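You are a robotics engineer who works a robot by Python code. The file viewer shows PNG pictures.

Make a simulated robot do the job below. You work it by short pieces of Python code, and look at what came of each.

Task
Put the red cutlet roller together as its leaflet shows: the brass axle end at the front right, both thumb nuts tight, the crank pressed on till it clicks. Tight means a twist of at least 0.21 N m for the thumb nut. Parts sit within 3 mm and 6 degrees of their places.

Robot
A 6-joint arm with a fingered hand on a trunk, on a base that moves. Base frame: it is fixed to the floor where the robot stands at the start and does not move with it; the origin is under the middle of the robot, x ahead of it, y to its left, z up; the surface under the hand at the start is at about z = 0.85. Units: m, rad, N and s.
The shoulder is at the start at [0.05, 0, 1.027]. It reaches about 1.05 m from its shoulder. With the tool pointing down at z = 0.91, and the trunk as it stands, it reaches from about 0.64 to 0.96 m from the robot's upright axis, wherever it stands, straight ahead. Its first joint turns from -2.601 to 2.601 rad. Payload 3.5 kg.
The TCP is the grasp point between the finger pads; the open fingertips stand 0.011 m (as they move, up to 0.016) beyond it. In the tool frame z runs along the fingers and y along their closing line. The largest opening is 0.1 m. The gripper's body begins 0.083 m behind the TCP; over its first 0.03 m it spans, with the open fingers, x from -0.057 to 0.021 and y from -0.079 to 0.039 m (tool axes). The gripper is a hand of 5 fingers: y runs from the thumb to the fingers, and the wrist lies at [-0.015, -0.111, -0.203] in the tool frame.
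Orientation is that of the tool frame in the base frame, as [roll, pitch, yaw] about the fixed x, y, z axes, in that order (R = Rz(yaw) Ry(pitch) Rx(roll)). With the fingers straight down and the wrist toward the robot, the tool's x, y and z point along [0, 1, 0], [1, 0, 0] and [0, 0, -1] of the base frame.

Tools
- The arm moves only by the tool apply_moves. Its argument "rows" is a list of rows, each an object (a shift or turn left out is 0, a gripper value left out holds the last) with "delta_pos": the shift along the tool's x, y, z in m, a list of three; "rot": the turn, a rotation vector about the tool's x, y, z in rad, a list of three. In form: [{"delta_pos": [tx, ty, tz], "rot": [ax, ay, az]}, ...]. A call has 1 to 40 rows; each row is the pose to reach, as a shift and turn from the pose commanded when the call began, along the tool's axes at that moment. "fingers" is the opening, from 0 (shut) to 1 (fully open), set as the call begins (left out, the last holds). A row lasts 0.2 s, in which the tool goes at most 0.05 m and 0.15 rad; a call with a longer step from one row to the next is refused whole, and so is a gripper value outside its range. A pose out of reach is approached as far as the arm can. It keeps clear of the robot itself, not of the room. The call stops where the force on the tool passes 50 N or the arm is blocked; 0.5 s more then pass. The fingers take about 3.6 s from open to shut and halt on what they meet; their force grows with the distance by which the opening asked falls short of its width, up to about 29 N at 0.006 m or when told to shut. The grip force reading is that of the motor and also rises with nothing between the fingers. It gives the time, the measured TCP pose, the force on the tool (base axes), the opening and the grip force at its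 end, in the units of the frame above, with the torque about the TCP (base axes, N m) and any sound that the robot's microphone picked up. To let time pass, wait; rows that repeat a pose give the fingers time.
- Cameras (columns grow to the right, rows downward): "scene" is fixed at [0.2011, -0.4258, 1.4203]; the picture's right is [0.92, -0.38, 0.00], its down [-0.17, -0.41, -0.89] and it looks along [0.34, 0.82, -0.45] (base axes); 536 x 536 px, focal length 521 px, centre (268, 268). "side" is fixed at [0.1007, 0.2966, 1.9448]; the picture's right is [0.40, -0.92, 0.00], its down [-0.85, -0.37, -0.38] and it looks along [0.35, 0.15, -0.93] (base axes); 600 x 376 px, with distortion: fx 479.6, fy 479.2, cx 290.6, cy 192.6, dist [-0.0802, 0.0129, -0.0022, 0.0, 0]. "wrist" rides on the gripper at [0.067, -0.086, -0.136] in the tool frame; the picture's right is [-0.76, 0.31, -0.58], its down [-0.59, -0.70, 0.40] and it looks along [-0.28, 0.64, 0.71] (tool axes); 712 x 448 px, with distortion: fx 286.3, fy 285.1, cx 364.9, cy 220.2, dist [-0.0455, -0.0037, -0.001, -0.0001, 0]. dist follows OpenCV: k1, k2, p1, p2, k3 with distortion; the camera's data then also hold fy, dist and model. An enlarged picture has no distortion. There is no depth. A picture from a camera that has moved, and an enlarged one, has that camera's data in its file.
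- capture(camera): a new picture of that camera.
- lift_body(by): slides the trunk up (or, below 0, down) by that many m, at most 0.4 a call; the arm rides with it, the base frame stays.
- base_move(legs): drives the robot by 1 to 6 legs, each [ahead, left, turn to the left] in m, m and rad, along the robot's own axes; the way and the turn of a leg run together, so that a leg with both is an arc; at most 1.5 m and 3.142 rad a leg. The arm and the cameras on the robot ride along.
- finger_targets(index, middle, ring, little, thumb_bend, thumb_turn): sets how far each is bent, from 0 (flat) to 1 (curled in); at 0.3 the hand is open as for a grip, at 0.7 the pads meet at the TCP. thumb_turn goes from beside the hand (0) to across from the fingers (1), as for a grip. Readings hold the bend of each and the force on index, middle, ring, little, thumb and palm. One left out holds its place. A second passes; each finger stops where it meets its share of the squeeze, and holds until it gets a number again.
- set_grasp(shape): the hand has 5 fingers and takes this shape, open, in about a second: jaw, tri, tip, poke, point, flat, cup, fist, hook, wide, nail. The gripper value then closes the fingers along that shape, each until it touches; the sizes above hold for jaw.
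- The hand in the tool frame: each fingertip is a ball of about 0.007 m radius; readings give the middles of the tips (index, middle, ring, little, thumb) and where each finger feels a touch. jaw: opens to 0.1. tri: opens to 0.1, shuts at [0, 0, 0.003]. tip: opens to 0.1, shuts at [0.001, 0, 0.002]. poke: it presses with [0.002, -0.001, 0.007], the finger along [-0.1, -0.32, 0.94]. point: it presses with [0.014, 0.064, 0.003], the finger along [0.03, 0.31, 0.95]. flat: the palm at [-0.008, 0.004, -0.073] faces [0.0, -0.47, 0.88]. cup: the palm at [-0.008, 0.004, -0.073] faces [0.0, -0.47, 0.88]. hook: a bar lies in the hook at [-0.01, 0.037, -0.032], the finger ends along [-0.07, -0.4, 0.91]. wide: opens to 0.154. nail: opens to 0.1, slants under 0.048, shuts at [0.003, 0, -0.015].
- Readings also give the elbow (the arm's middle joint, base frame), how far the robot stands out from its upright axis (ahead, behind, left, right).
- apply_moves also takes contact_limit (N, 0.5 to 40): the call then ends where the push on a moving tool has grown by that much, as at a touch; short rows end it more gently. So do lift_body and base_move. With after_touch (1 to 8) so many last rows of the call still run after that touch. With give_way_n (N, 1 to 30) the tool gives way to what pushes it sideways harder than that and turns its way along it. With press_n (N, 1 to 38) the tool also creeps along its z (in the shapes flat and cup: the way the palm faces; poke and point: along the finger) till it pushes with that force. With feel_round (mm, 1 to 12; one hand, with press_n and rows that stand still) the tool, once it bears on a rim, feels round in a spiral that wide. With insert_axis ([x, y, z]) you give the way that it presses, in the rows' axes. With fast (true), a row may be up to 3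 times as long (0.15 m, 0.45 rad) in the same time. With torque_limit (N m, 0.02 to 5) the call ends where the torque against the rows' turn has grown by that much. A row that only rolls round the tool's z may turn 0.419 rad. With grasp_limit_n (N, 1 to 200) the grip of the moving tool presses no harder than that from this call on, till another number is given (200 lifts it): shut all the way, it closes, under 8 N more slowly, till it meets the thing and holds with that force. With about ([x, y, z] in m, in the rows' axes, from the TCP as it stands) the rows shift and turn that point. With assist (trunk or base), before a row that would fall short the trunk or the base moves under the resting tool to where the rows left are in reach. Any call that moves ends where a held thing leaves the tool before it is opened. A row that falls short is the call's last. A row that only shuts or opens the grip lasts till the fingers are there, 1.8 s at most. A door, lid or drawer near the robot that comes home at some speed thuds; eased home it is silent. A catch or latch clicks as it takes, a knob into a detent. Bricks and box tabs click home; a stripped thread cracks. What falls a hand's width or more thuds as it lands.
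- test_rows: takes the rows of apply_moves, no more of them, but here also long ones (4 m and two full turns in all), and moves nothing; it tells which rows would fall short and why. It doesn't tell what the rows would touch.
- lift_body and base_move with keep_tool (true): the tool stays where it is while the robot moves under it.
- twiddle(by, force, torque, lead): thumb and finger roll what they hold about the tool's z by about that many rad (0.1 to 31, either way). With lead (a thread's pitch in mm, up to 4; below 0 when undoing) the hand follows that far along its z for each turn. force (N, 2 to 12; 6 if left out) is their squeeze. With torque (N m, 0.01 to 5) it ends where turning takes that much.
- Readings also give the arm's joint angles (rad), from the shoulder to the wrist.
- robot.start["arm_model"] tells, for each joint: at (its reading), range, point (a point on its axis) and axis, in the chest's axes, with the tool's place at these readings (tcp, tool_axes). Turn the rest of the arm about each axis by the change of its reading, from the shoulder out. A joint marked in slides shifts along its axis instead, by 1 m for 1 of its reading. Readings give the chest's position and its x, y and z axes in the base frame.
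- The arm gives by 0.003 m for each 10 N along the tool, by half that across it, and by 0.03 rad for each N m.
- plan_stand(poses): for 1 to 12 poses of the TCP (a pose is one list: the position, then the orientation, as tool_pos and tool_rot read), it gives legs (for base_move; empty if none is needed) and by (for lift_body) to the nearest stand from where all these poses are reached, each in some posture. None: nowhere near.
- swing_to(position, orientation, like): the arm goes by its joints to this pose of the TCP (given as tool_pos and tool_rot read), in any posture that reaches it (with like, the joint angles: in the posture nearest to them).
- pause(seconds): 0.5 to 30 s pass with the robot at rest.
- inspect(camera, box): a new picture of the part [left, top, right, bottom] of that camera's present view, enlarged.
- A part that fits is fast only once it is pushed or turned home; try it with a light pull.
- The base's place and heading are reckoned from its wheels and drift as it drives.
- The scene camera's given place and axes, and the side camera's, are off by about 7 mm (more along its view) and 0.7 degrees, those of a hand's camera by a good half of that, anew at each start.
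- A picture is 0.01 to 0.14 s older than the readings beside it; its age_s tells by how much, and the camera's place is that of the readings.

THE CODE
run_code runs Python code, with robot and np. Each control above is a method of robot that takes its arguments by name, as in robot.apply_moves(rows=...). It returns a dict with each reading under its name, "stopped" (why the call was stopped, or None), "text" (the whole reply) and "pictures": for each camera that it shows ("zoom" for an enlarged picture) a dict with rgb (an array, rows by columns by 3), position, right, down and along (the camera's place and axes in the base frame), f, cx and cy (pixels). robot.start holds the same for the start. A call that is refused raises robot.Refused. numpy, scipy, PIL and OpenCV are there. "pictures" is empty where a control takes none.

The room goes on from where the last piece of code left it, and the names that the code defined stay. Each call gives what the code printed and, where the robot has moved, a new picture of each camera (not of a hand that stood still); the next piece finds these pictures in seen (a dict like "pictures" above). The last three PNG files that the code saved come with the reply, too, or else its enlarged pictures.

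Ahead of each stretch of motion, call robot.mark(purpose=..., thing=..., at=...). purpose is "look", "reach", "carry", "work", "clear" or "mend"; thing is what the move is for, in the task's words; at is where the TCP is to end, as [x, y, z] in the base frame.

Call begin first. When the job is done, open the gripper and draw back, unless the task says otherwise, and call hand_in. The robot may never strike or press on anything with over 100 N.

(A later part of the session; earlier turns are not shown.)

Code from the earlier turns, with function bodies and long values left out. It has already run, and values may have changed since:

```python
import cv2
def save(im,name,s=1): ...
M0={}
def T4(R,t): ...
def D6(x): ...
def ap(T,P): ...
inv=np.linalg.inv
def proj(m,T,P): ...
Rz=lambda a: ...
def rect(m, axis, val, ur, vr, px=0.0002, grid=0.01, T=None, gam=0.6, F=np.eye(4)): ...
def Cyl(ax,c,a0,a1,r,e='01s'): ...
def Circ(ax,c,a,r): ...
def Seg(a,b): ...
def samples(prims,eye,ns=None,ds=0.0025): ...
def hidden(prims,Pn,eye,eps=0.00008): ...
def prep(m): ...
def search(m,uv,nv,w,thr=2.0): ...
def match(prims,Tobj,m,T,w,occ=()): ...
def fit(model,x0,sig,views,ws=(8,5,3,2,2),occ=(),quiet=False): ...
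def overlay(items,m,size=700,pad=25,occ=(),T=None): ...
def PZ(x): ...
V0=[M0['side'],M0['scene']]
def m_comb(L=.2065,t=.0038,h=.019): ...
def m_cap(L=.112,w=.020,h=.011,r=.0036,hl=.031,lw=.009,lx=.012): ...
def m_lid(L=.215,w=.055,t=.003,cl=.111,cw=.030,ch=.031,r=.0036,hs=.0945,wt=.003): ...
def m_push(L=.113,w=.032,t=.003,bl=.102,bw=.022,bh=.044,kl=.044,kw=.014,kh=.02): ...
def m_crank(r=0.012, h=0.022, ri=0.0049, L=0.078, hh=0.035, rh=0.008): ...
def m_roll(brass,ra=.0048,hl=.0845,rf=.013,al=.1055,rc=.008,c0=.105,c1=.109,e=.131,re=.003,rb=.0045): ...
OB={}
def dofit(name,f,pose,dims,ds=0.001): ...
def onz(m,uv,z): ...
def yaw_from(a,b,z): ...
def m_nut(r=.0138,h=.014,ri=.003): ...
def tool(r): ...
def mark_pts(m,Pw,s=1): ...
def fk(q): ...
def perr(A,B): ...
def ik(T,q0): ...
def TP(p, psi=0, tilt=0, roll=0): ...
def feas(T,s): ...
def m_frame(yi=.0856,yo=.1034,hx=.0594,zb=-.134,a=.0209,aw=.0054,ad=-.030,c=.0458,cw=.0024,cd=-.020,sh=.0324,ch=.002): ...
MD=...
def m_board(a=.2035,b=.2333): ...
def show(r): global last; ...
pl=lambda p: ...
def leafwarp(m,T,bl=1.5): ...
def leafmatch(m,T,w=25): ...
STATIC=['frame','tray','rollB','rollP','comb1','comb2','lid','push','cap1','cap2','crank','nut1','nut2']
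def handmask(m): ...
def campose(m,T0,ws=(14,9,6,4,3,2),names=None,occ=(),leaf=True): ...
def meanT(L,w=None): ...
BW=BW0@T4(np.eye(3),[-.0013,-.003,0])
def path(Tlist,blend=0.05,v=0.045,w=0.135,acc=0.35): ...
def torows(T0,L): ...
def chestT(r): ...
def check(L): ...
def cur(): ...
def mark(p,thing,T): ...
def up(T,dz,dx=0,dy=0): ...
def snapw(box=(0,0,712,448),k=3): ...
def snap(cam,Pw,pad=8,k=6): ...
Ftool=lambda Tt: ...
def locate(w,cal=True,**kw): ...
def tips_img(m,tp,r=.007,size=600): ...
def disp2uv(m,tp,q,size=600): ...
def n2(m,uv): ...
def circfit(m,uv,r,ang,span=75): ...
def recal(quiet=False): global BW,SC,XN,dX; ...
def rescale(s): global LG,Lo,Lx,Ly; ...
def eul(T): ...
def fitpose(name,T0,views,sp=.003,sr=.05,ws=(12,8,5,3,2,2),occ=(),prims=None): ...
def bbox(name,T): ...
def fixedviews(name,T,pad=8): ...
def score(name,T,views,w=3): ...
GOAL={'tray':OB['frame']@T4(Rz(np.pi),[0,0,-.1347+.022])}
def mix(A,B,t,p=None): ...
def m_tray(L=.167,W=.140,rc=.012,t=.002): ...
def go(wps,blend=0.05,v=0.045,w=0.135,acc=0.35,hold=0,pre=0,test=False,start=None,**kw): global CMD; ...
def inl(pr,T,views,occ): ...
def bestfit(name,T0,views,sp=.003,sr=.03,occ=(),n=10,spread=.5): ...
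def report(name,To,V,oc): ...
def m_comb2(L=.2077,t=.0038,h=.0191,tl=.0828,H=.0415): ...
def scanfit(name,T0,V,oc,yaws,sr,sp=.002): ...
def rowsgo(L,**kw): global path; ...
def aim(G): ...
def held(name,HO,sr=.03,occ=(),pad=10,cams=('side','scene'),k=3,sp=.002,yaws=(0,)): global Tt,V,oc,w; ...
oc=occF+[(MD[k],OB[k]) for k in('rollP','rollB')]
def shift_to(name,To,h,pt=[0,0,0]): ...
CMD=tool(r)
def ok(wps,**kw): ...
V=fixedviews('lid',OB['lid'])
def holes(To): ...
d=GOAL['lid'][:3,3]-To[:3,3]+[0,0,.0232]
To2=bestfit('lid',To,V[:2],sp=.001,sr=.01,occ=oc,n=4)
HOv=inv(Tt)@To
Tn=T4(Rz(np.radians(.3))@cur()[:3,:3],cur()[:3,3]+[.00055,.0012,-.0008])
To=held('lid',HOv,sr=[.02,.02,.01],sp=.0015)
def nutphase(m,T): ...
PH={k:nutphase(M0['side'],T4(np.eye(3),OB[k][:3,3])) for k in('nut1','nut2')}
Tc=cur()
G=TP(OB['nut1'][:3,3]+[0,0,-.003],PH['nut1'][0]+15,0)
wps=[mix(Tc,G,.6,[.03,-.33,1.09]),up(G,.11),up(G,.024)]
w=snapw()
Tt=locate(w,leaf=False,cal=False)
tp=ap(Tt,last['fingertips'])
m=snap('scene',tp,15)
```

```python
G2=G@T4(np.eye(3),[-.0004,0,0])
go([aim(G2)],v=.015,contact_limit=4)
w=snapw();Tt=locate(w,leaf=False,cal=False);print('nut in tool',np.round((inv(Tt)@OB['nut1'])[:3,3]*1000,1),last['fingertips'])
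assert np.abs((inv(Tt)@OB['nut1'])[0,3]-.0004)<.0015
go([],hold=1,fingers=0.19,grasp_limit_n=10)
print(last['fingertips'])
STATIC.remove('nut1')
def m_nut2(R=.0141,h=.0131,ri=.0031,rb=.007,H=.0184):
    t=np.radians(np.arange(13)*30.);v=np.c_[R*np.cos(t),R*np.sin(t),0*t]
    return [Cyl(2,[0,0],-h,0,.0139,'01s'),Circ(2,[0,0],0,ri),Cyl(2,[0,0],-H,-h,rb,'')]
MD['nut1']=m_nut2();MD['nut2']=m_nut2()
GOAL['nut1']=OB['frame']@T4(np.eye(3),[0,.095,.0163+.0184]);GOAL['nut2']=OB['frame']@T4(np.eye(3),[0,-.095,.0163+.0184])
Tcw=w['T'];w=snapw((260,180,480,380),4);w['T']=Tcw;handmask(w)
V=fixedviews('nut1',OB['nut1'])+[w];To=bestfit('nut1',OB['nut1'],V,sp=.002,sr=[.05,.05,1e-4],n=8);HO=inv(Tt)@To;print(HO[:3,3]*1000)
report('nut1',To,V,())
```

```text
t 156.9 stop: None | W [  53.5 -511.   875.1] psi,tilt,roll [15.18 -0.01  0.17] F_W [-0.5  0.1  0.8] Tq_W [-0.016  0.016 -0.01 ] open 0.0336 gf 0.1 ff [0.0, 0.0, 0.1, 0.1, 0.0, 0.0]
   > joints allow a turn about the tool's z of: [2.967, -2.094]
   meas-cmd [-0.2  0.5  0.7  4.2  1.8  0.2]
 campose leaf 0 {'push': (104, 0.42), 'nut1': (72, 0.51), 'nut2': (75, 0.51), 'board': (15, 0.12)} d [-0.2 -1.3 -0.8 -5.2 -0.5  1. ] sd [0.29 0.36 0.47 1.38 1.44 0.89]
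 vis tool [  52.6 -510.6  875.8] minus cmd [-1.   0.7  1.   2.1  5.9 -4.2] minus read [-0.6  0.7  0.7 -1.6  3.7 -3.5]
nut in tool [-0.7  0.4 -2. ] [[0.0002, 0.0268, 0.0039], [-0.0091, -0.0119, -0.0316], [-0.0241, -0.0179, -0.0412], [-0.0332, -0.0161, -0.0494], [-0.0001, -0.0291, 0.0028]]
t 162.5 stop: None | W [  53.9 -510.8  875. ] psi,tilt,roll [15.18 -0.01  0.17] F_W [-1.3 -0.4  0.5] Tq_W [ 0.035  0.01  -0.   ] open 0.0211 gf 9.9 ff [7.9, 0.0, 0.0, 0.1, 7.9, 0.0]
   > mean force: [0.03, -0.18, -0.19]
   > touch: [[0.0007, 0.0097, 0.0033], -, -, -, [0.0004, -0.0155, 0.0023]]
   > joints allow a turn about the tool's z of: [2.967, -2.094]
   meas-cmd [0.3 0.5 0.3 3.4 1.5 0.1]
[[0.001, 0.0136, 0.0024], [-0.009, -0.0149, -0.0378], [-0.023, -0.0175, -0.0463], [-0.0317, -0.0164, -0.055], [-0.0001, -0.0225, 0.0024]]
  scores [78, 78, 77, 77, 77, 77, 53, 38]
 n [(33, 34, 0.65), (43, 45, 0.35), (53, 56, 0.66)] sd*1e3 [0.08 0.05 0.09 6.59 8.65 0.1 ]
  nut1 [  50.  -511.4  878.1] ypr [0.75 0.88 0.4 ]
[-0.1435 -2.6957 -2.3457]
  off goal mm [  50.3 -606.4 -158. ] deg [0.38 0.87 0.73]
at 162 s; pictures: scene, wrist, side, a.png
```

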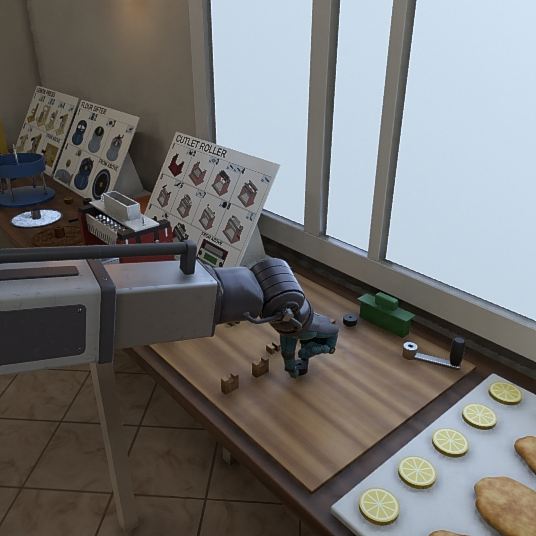

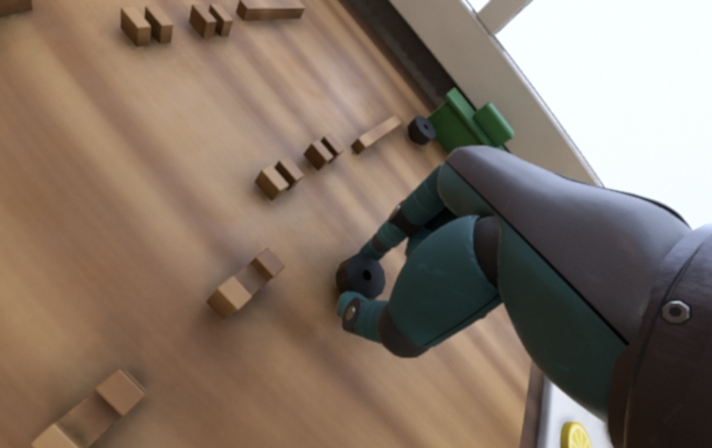

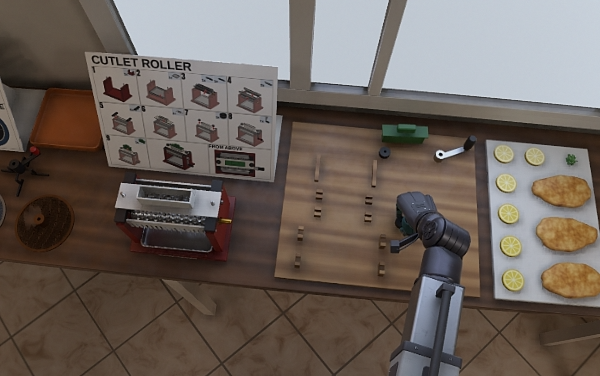

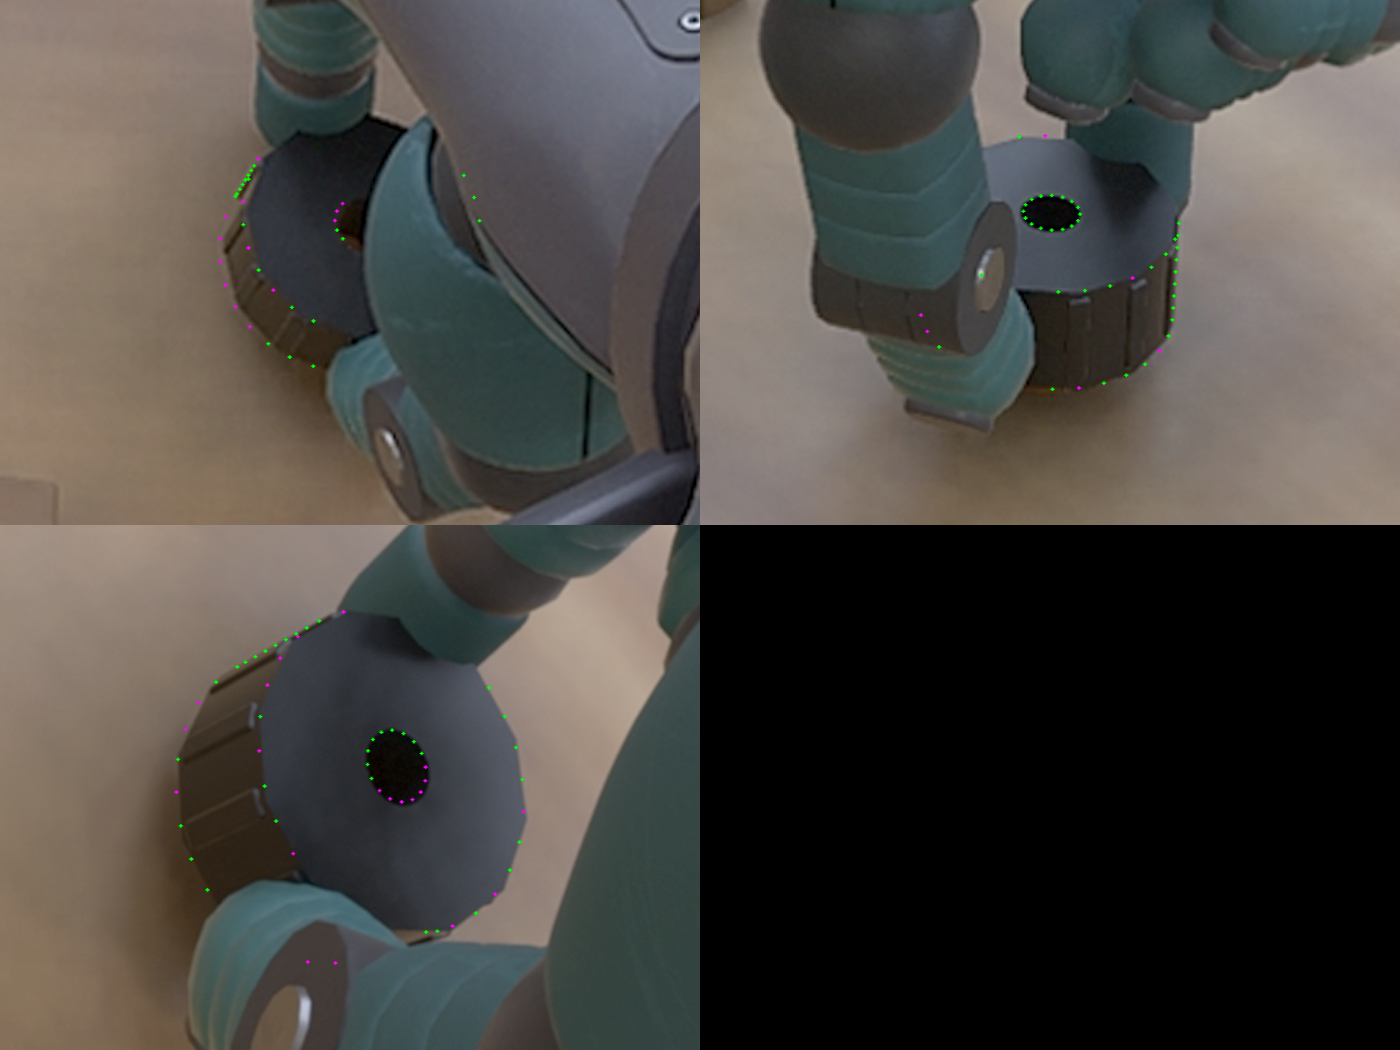

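```python
HO=inv(cur())@To
GOAL['nut1']=OB['frame']@T4(Rz(np.radians(10)),[0,.095,.0163+.0184])
Tp=GOAL['nut1']@inv(HO);Tc=cur()
mark('carry','thumb nut',Tp)
wps=[up(Tc,.08),mix(Tc,Tp,.4,[.01,-.28,1.10]),up(Tp,.062),up(Tp,.024)]
assert ok(wps,blend=[.04,.09,.02],acc=.25)
go(wps,blend=[.04,.09,.02],acc=.25,fingers=.14,grasp_limit_n=10)
To=held('nut1',HO,sr=[.08,.08,1e-4],k=4,sp=.0025,yaws=(0,));print(last['fingertips'])
def nutoff(name,To):
    s=ap(OB['frame'],[0,.095 if name=='nut1' else -.095,.0325]);print('bottom-studtop',np.round((ap(To,[0,0,-.0184])-s)*1000,1),'axis',To[:3,2],'in tool',np.round((inv(Tt)@To)[:3,3]*1000,1))
nutoff('nut1',To)
```

```text
rows 20 q end [-1.0478  1.6889  0.      0.2227 -0.2253 -1.0658  0.351 ] margin [1.5179 0.6129 0.0607 2.4887 0.8652 2.358 ]
every row is in reach

t 167.1 stop: None | W [   3.3   95.3 1055.2] psi,tilt,roll [24.41 -0.82 -0.74] F_W [-0.3  1.  -0. ] Tq_W [ 0.047  0.016 -0.   ] open 0.02 gf 9.5 ff [9.0, 0.0, 0.0, 0.0, 9.1, 0.0]
   > touch: [[0.0014, 0.0091, 0.0034], -, -, -, [0.0014, -0.0165, 0.0021]]
   > joints allow a turn about the tool's z of: [1.396, -1.396]
   meas-cmd [-0.1 -0.6 -1.7 -2.2 -1.7 -0.6]
 campose leaf 47 {'frame': (153, 0.32), 'push': (79, 0.57), 'board': (5, 0.3), 'tray': (29, 1.17), 'rollP': (9, 0.52), 'rollB': (16, 1.38), 'comb1': (2, 0.4), 'comb2': (27, 0.16), 'cap1': (53, 0.34), 'cap2': (16, 0.86), 'lid': (192, 0.31)} d [ 0.   0.7  0.1  1.  -0.4 -0.6] sd [0.04 0.05 0.05 0.17 0.15 0.14]
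 vis tool [   3.5   95.9 1055.4] minus cmd [ 0.1  0.3 -0.7  0.1 -1.4 -0.5] minus read [-0.1 -0.4 -0.3  0.3 -0.3  1.1]
[(85, 0)]
  scores [86, 84, 84, 84, 84]
 n [(58, 76, 0.86), (34, 34, 0.34), (50, 64, 0.54)] sd*1e3 [0.07 0.05 0.08 6.17 9.08 0.1 ]
  nut1 [  -1.    95.5 1058.9] ypr [10.01 -3.74 -0.74]
  off goal mm [-0.7  0.6 22.8] deg [-0.09 -3.82 -0.04]
[[0.0018, 0.0133, 0.0034], [-0.0078, -0.0156, -0.0496], [-0.0229, -0.0191, -0.0545], [-0.0324, -0.0164, -0.0631], [0.0004, -0.0217, 0.0011]]
bottom-studtop [0.5 0.6 6.6] axis [-0.0664  0.0015  0.9978] in tool [ 1.4 -4.2 -3.6]
at 167 s; pictures: scene, wrist, side, a.png
```

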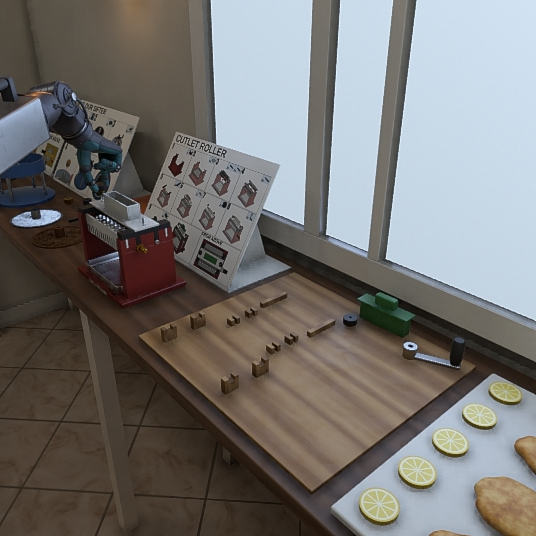

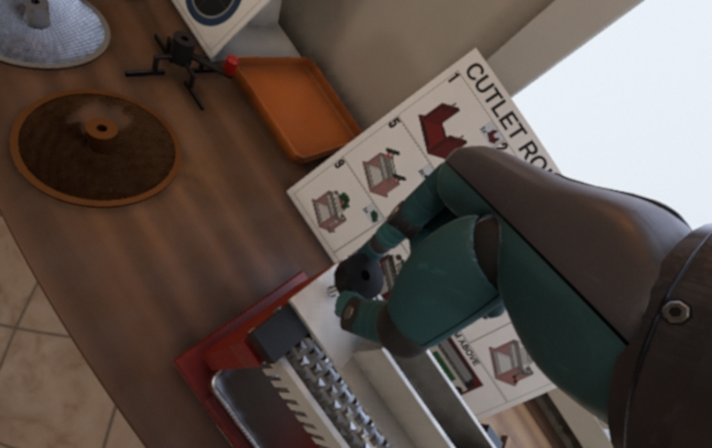

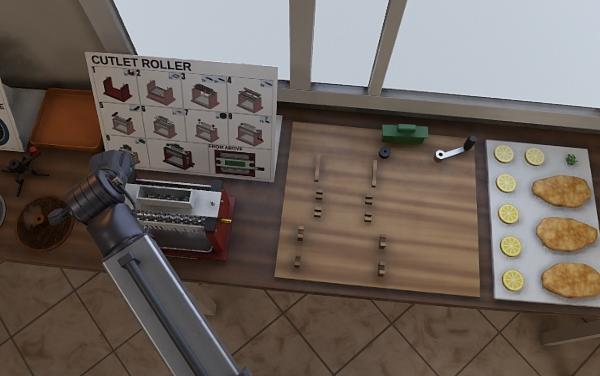

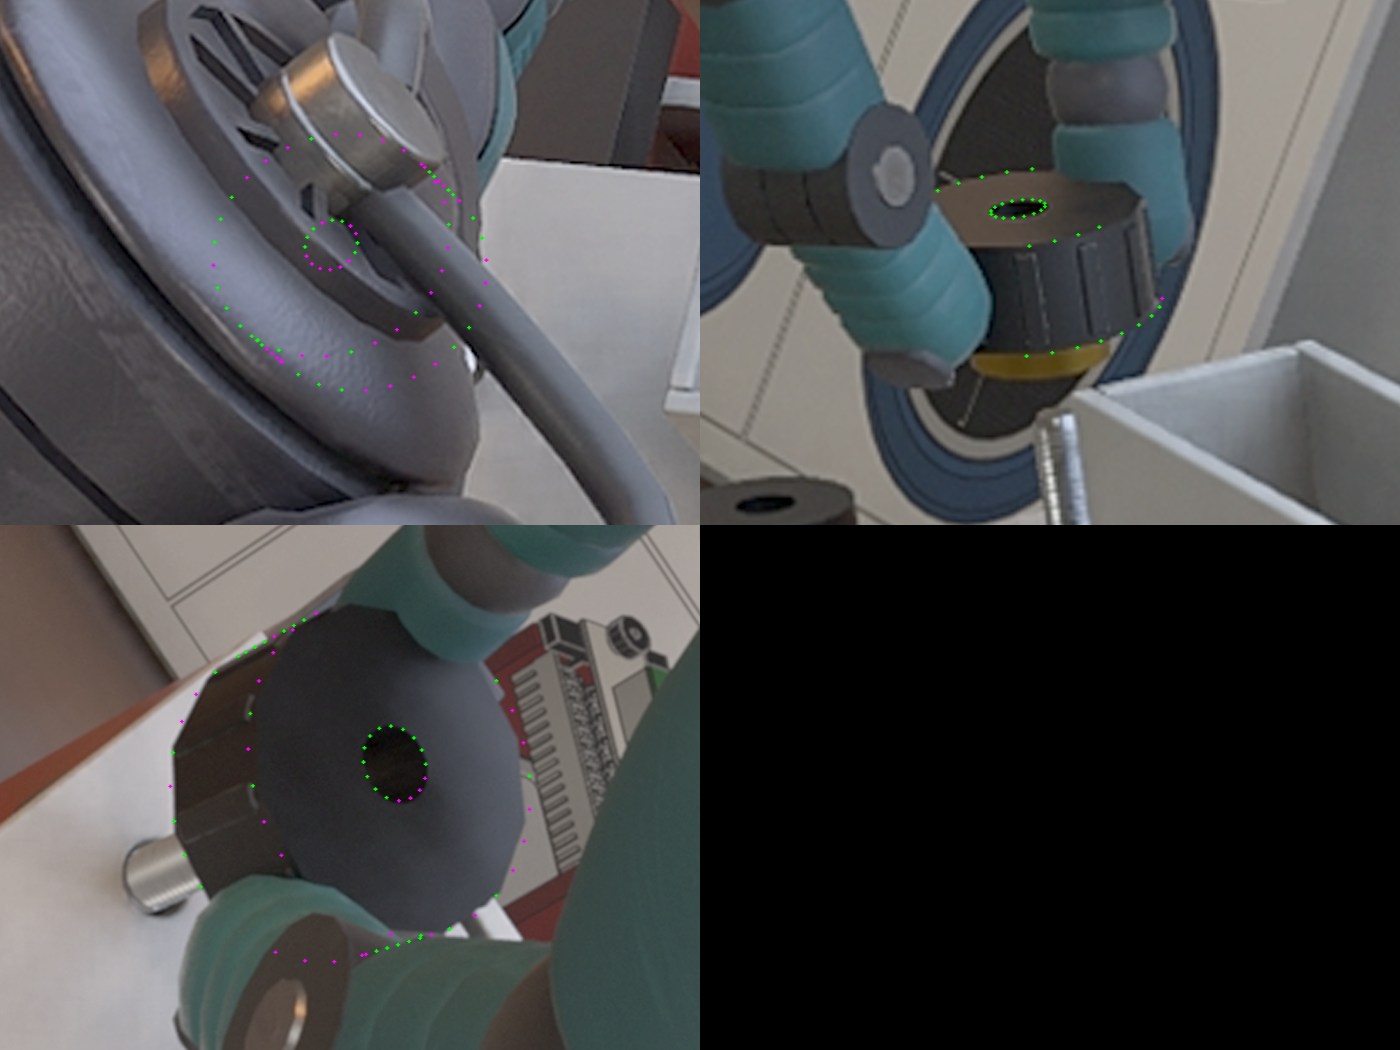

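```python
def m_nut3(R=.0141,h=.0131,ri=.0031,rb=.0078,H=.018):
    t=np.radians(np.arange(13)*30.);v=np.c_[R*np.cos(t),R*np.sin(t),0*t];p=[]
    for i in range(12):
        for z in(0,-h):
            a=v[i]+[0,0,z];b=v[i+1]+[0,0,z];p+=[Seg(a,(a+b)/2),Seg((a+b)/2,b)]
    return p+[Cyl(2,[0,0],-h,0,R*.965,''),Circ(2,[0,0],0,ri),Circ(2,[0,0],0,ri*1.001),Cyl(2,[0,0],-H,-h,rb,'0s')]
x=fit(lambda x:(m_nut3(*x[4:]),PZ(x)),list(OB['nut1'][:3,3])+[0,.0141,.0131,.0031],[.001]*3+[.05]+[.001]*3,V0,ws=(3,2,2));print(x)
dn=x[4:]
for m in V: m['teal']=cv2.erode(m['teal'],np.ones((9,9)))
MD['nut1']=m_nut3(*dn);To1=scanfit('nut1',To,V[1:],oc,np.arange(-15,15,5.),[.06,.06,.1],.001)
x=fit(lambda x:(m_nut3(*dn,*x[6:]),To1@D6(x)),[0]*6+[.0078,.018],[.001]*3+[.03]*3+[.001]*2,V[1:],ws=(5,3,2,2),occ=oc);print(x)
MD['nut1']=m_nut3(*dn,*x[6:]);MD['nut2']=m_nut3(*dn,*x[6:]);To=To1@D6(x)
report('nut1',To,V[1:],oc);nutoff('nut1',To)
```

```text
n [(106, 106, 0.11), (110, 111, 0.14)] sd*1e3 [ 0.06  0.05  0.07 17.64  0.04  0.15  0.05]
[ 0.0531 -0.5112  0.8778  0.0069  0.0141  0.013   0.0032]
[(123, np.float64(5.0)), (123, np.float64(-5.0)), (123, np.float64(0.0)), (123, np.float64(-10.0))]
  scores [124, 123, 123, 123, 122]
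 n [(79, 83, 0.17), (82, 92, 0.54)] sd*1e3 [ 0.05  0.04  0.05  4.97  5.4  17.35]
  nut1 [  -0.9   95.5 1058.9] ypr [ 6.51 -0.37  0.56]
 n [(80, 84, 0.13), (82, 92, 0.52)] sd*1e3 [ 0.05  0.04  0.05  4.87  5.3  15.16  0.36  0.23]
[-0.     -0.      0.      0.0002  0.     -0.0021  0.008   0.0181]
  off goal mm [-0.7  0.5 22.7] deg [ 0.61 -0.3  -3.63]
bottom-studtop [-0.6  0.7  6.5] axis [-0.0053 -0.0106  0.9999] in tool [ 1.3 -4.2 -3.6]
at 167 s; pictures: a.png
```

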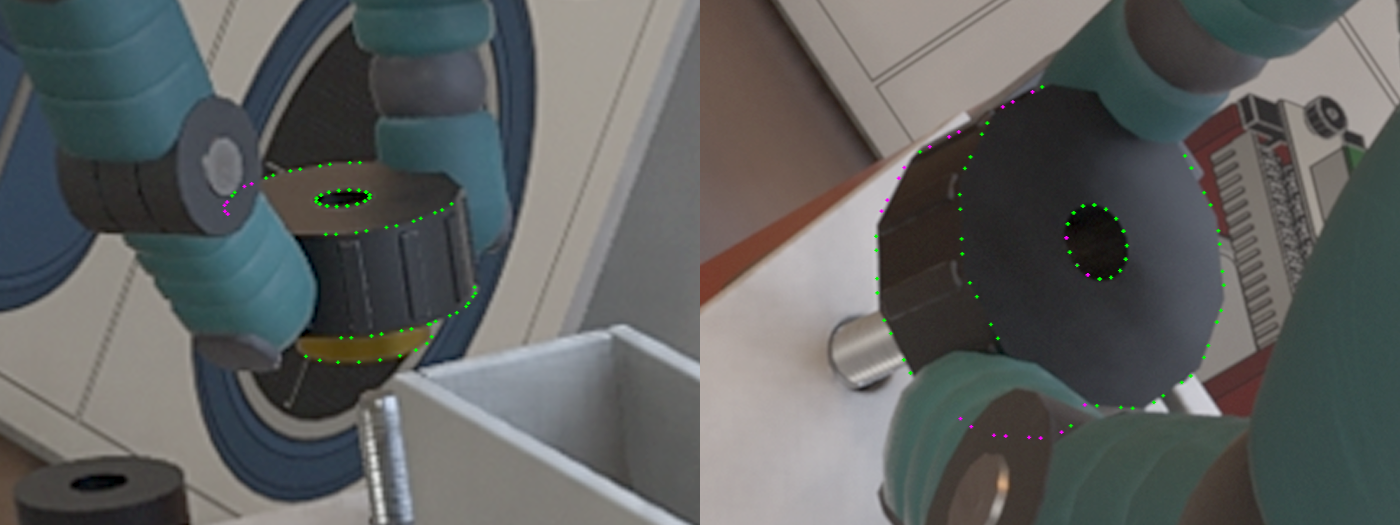

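```python
def nutfit(name,T0,cams=('scene',),scan=True,sr=.04):
    global w,V,Tt,oc
    w=snapw((150,60,560,448),4);Tt=locate(w,occ=[(MD[name],T0)],cal=False)
    V=[snap(c,bbox(name,T0),10) for c in cams]+[w]
    for m in V: prep(m);m['teal']=cv2.erode(m['teal'],np.ones((9,9)))
    oc=[(MD[j],OB[j]) for j in('lid',)]
    To=scanfit(name,T0,V,oc,np.arange(-15,15,5.) if scan else(0,),[sr,sr,.1],.0015);report(name,To,V,oc);nutoff(name,To);return To
HOv=inv(Tt)@To
Tn=up(cur(),-.002,.0006,-.0007)
rowsgo([Tn]+[up(Tn,-z) for z in np.arange(.002,.0225,.002)],contact_limit=3)
To=nutfit('nut1',cur()@HOv,scan=False)
```

```text
t 170.0 stop: stopped in row 12: the force on the tool changed by as much as was asked; the commanded pose now lies on the row's line, as far along as the tool got | W [   3.7   96.  1035.2] psi,tilt,roll [24.41 -0.81 -0.74] F_W [ 2.2 -0.7  0.2] Tq_W [-0.01   0.003 -0.02 ] open 0.02 gf 10.1 ff [9.9, 0.0, 0.0, 0.1, 8.6, 0.0]
   > touch: [[0.001, 0.0091, 0.0036], -, -, -, [0.0011, -0.0169, 0.0031]]
   > joints allow a turn about the tool's z of: [1.396, -1.396]
   > stopped in row 12: the force on the tool changed by as much as was asked; the commanded pose now lies on the row's line, as far along as the tool got
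   meas-cmd [-0.2  1.1  0.  -1.8 -1.4 -0.5]
 campose leaf 38 {'frame': (140, 0.3), 'board': (1, 2.11), 'tray': (26, 0.6), 'rollP': (16, 1.18), 'rollB': (15, 1.46), 'comb1': (4, 0.17), 'comb2': (26, 0.24), 'cap1': (57, 0.59), 'cap2': (7, 0.98), 'lid': (165, 0.28)} d [-0.5  0.5  0.6  0.8 -0.2 -0. ] sd [0.06 0.05 0.05 0.22 0.21 0.2 ]
 vis tool [   4.    95.9 1036.1] minus cmd [ 0.2  0.5  0.9  0.7 -1.1 -0.3] minus read [ 0.   0.  -0.9  0.5 -0.3  0.5]
[(117, 0)]
  scores [118, 118, 118, 118, 118]
 n [(60, 63, 0.13), (85, 94, 0.46)] sd*1e3 [ 0.06  0.04  0.06  4.34  5.3  15.78]
  nut1 [  -0.3   94.9 1039.9] ypr [7.15 0.08 0.18]
  off goal mm [-0.  -0.   3.7] deg [ 0.16  0.09 -2.87]
bottom-studtop [ -0.    0.  -12.5] axis [ 0.0017 -0.0029  1.    ] in tool [ 0.8 -4.3 -3.8]
at 170 s; pictures: scene, wrist, side, a.png
```

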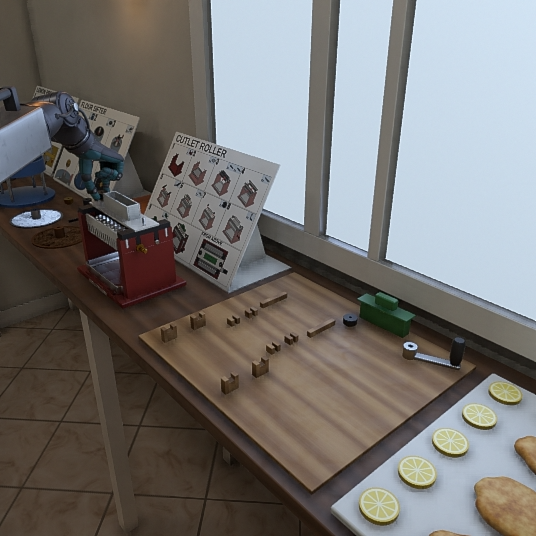

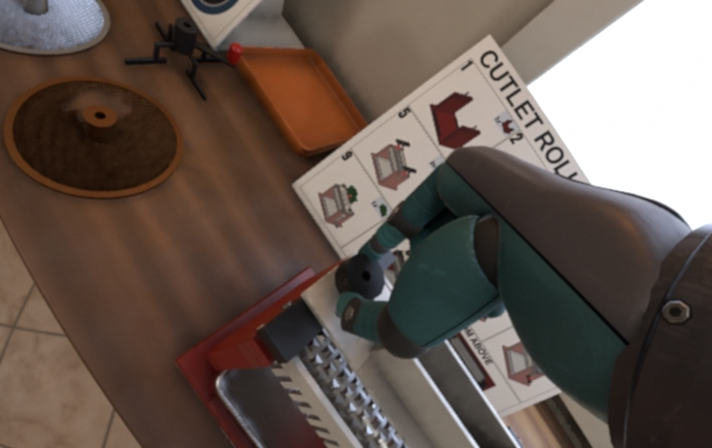

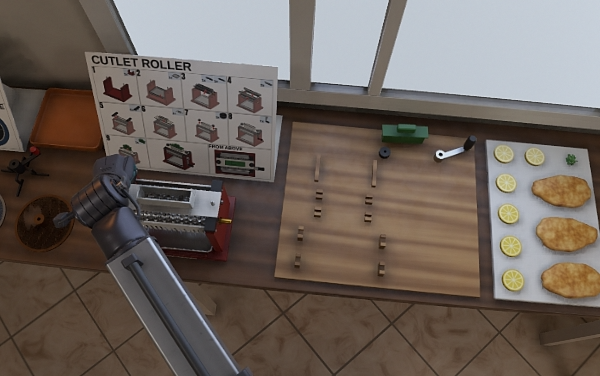

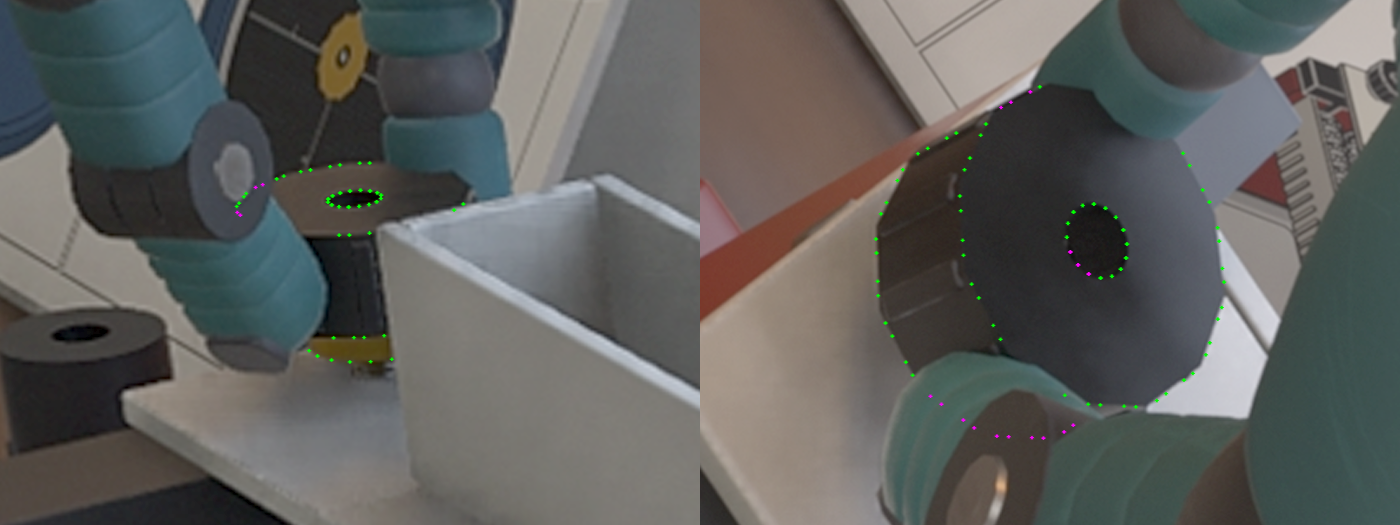

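```python
mark('work','thumb nut',up(cur(),-.004))
z0=To[2,3]
def tw(**kw):
    global CMD
    r=show(robot.twiddle(**kw));Tm=inv(BW)@tool(r);Tc=cur();e=perr(Tm,Tc)
    CMD=BW@mix(Tc,Tm,.3 if np.linalg.norm(e[3:])<.015 else 1,Tm[:3,3]);print(r['fingertips']);return r
r=tw(by=6.28,lead=1.0,torque=0.1)
To=nutfit('nut1',up(To,-.001));print('sank',(z0-To[2,3])*1000)
```

```text
t 192.5 stop: None | W [   3.7   96.1 1034.6] psi,tilt,roll [24.41 -0.81 -0.74] F_W [-0.2  0.2  0.3] Tq_W [ 0.003  0.01  -0.   ] open 0.0289 gf 0.1 ff [0.0, 0.0, 0.1, 0.0, 0.0, 0.0]
   > fingers rolled: 6.283
   > strokes: 11
[[0.0073, 0.018, 0.0041], [-0.0084, -0.0121, -0.0385], [-0.0228, -0.0176, -0.0447], [-0.0337, -0.0158, -0.0539], [-0.0048, -0.0261, 0.0024]]
 campose leaf 37 {'frame': (132, 0.3), 'board': (1, 0.03), 'tray': (26, 0.21), 'rollP': (15, 1.13), 'rollB': (15, 1.57), 'comb1': (5, 0.18), 'comb2': (26, 0.31), 'cap1': (57, 0.64), 'cap2': (4, 0.97), 'lid': (159, 0.33)} d [ 0.5  0.2  1.3 -0.2 -2.1 -0.4] sd [0.06 0.05 0.05 0.22 0.19 0.19]
 vis tool [   3.8   95.9 1034.8] minus cmd [ 0.  -0.2  0.2  1.2 -0.9 -0.1] minus read [ 0.9 -0.2 -0.9  0.4  1.8  1. ]
[(125, np.float64(-5.0)), (124, np.float64(10.0)), (124, np.float64(0.0)), (123, np.float64(-15.0))]
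  scores [124, 124, 124, 123, 123]
 n [(59, 60, 0.12), (95, 97, 0.49)] sd*1e3 [ 0.05  0.04  0.06  4.83  4.25 15.45]
  nut1 [  -0.3   94.9 1038.6] ypr [11.54  0.27  0.39]
  off goal mm [ 0.  -0.   2.4] deg [0.33 0.32 1.53]
bottom-studtop [ -0.1   0.1 -13.8] axis [ 0.0059 -0.0058  1.    ] in tool [ 0.7 -4.  -3.8]
sank 1.3012230882616382
at 192 s; pictures: scene, wrist, side, a.png
```

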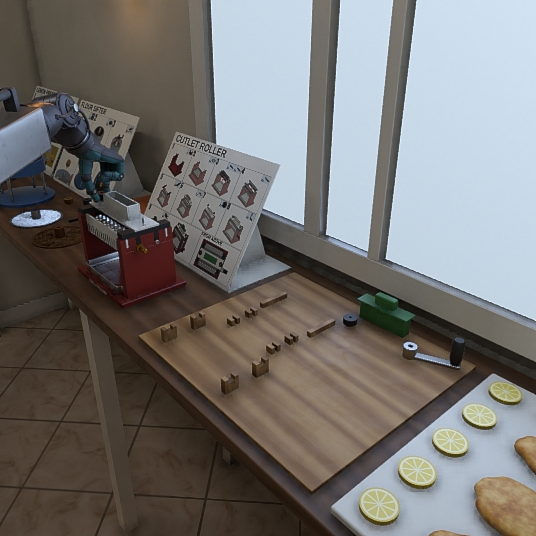

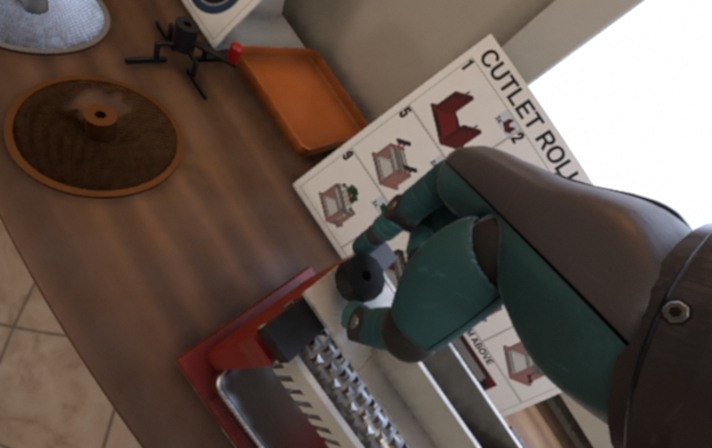

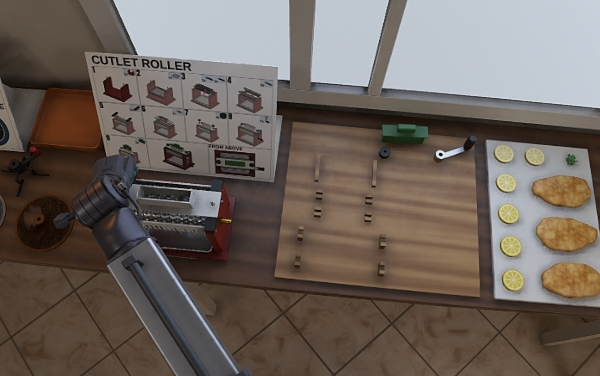

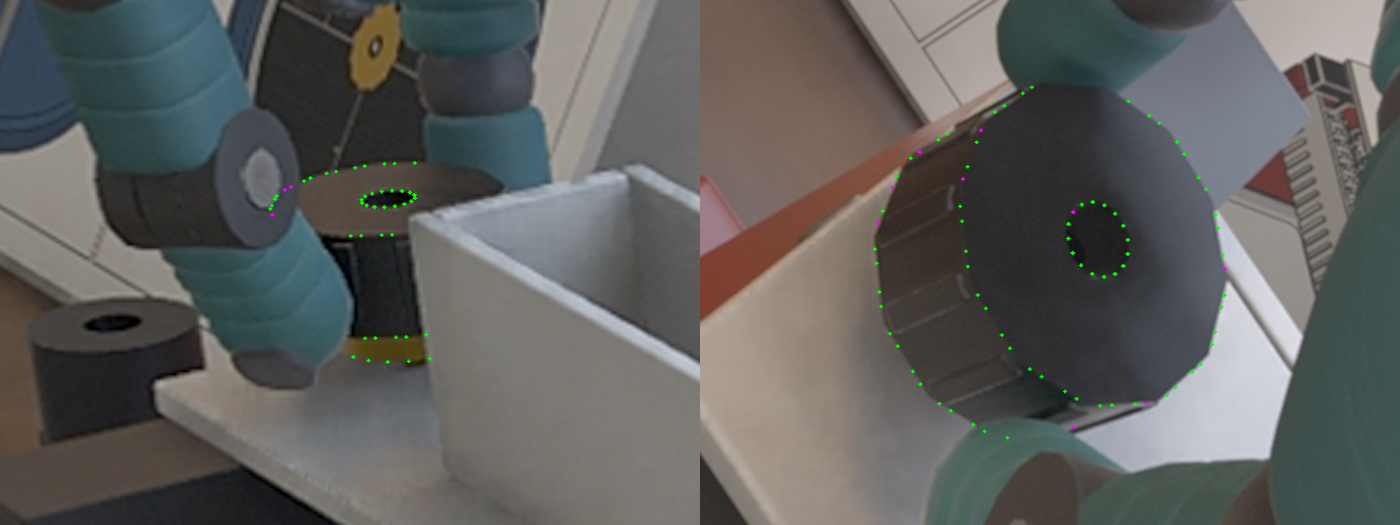

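```python
z0=To[2,3]
r=tw(by=16.5,lead=1.25,torque=0.1)
To=nutfit('nut1',up(To,-.0026));print('sank',(z0-To[2,3])*1000)
```

```text
t 254.7 stop: the twist at the wrist rose to the torque asked for | W [   4.2   95.6 1029.7] psi,tilt,roll [-9.34 -0.53 -0.35] F_W [-0.5 -0.3  0.4] Tq_W [ 0.006 -0.013 -0.01 ] open 0.0383 gf 0.0 ff [0.0, 0.1, 0.0, 0.1, 0.6, 0.0]
   > mean force: [0.72, 0.6, 0.45]
   > touch: [-, -, -, -, [0.0042, -0.0297, 0.0124]]
   > fingers rolled: 13.98
   > strokes: 25
   > stopped: the twist at the wrist rose to the torque asked for
[[0.0005, 0.0221, 0.0043], [-0.0088, -0.0132, -0.0361], [-0.0245, -0.0172, -0.0427], [-0.0324, -0.0167, -0.0503], [0.0012, -0.0284, 0.0034]]
 campose leaf 61 {'frame': (274, 0.47), 'board': (1, 0.03), 'tray': (81, 1.44), 'rollP': (12, 1.87), 'rollB': (17, 1.18), 'comb1': (23, 0.39), 'comb2': (73, 1.67), 'cap1': (103, 0.99), 'cap2': (23, 0.57), 'lid': (113, 0.66)} d [ 0.9 -1.7 -0.5 -1.5 -0.4 -1.6] sd [0.08 0.05 0.04 0.17 0.29 0.21]
 vis tool [   4.1   95.3 1030.2] minus cmd [-0.2 -0.3  0.5 -0.3  0.5  0.8] minus read [ 1.   0.2  1.5 -0.9  2.   0.4]
[(129, np.float64(-5.0)), (129, np.float64(10.0)), (129, np.float64(5.0)), (128, np.float64(0.0))]
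  scores [129, 129, 129, 129, 129]
 n [(75, 75, 0.12), (97, 99, 0.53)] sd*1e3 [ 0.04  0.05  0.05  3.95  4.51 15.98]
  nut1 [  -0.2   95.  1035.6] ypr [15.84  0.19  0.36]
  off goal mm [ 0.1  0.1 -0.5] deg [0.3  0.25 5.82]
bottom-studtop [ -0.    0.2 -16.7] axis [ 0.0049 -0.0052  1.    ] in tool [-1.  -4.1 -5.5]
sank 2.913236266040675
at 256 s; pictures: scene, wrist, side, a.png
```

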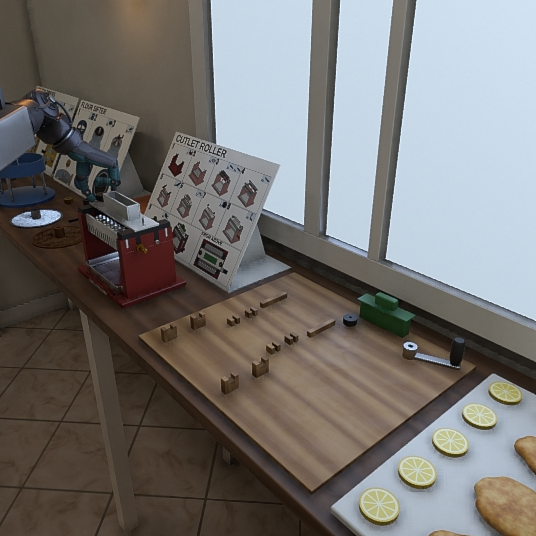

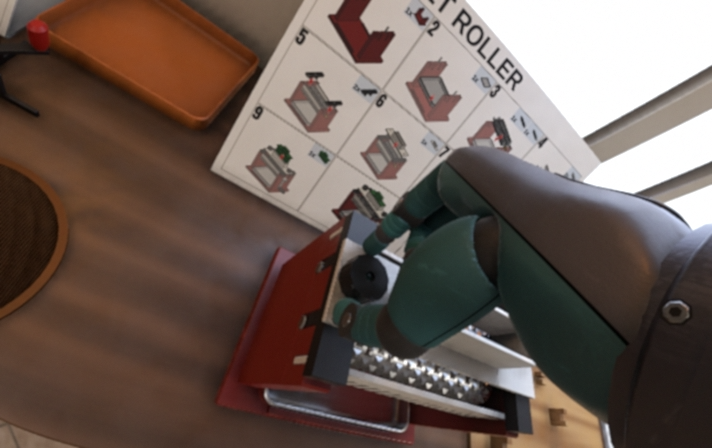

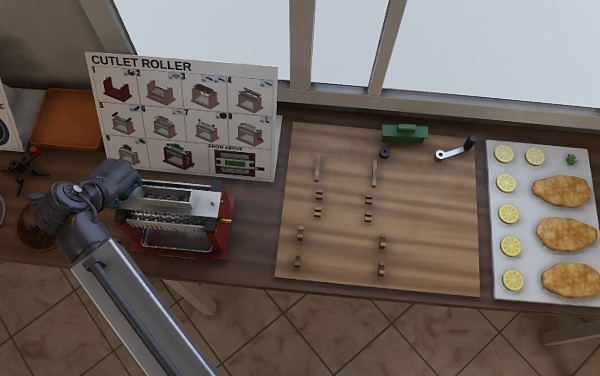

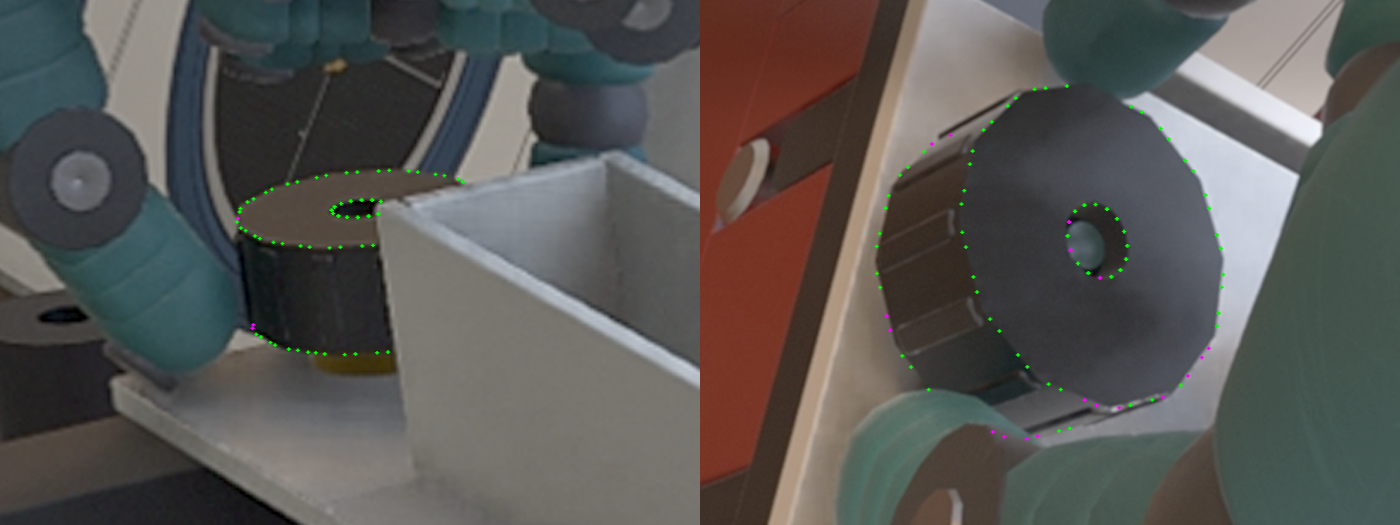

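```python
Tn=TP(To[:3,3]+[0,0,-.0028],30.8)@T4(np.eye(3),[-.0005,.002,0])
go([aim(Tn)],w=.12,v=.002,contact_limit=5)
go([],hold=1,fingers=.12,grasp_limit_n=200);print(last['fingertips'])
To=nutfit('nut1',To,scan=False)
def turn(ax,ang,step=.025,**kw):
    Tc=cur();pv=T4(np.eye(3),ax);n=int(np.ceil(abs(ang)/step))
    return rowsgo([pv@T4(Rz(ang*(i+1)/n),[0,0,0])@inv(pv)@Tc for i in range(n)],**kw)
```

```text
t 257.7 stop: None | W [   0.3   95.4 1031.9] psi,tilt,roll [30.76  0.05 -0.22] F_W [0.3 0.1 0.1] Tq_W [-0.006 -0.019 -0.04 ] open 0.0355 gf 0.0 ff [0.0, 0.0, 0.1, 0.1, 0.1, 0.1]
   > joints allow a turn about the tool's z of: [1.396, -1.396]
   meas-cmd [-1.7 -0.5 -0.4 -4.  -1.  -0.2]
t 259.0 stop: None | W [   0.1   95.  1031.6] psi,tilt,roll [30.76  0.05 -0.22] F_W [-2.9 -2.1 -0.2] Tq_W [-0.003 -0.01   0.07 ] open 0.0261 gf 28.7 ff [18.3, 0.0, 0.0, 0.0, 21.7, 0.1]
   > mean force: [-0.94, -0.78, -0.12]
   > touch: [[0.0002, 0.0121, 0.0026], -, -, -, [0.0, -0.0143, 0.0017]]
   > joints allow a turn about the tool's z of: [1.396, -1.396]
   meas-cmd [-1.  -0.6 -0.5 -3.2 -0.8 -0.2]
[[0.0007, 0.0159, 0.0027], [-0.0083, -0.0155, -0.0395], [-0.0236, -0.0185, -0.0477], [-0.0306, -0.0176, -0.0566], [0.0, -0.0188, 0.0012]]
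 campose leaf 34 {'frame': (106, 0.38), 'board': (1, 1.92), 'tray': (28, 0.89), 'rollB': (16, 1.03), 'comb1': (2, 0.69), 'comb2': (20, 1.03), 'cap1': (58, 0.63), 'cap2': (1, 2.06), 'lid': (136, 0.43)} d [ 1.3 -0.8  0.1 -0.3 -1.1  0.3] sd [0.06 0.06 0.07 0.23 0.23 0.2 ]
 vis tool [   1.    95.3 1032.4] minus cmd [ 0.3 -0.1  0.6 -1.9  1.2 -0.6] minus read [1.  0.1 0.8 0.4 1.1 0.1]
[(93, 0)]
  scores [94, 93, 93, 93, 93]
 n [(45, 46, 0.31), (83, 93, 0.43)] sd*1e3 [ 0.08  0.04  0.08  5.7   6.32 18.15]
  nut1 [   0.1   95.1 1035.6] ypr [16.37  0.17  0.23]
  off goal mm [ 0.3  0.1 -0.5] deg [0.17 0.21 6.36]
bottom-studtop [  0.3   0.1 -16.7] axis [ 0.004  -0.0029  1.    ] in tool [ 0.2 -0.9 -3.2]
at 259 s; pictures: scene, wrist, side, a.png
```

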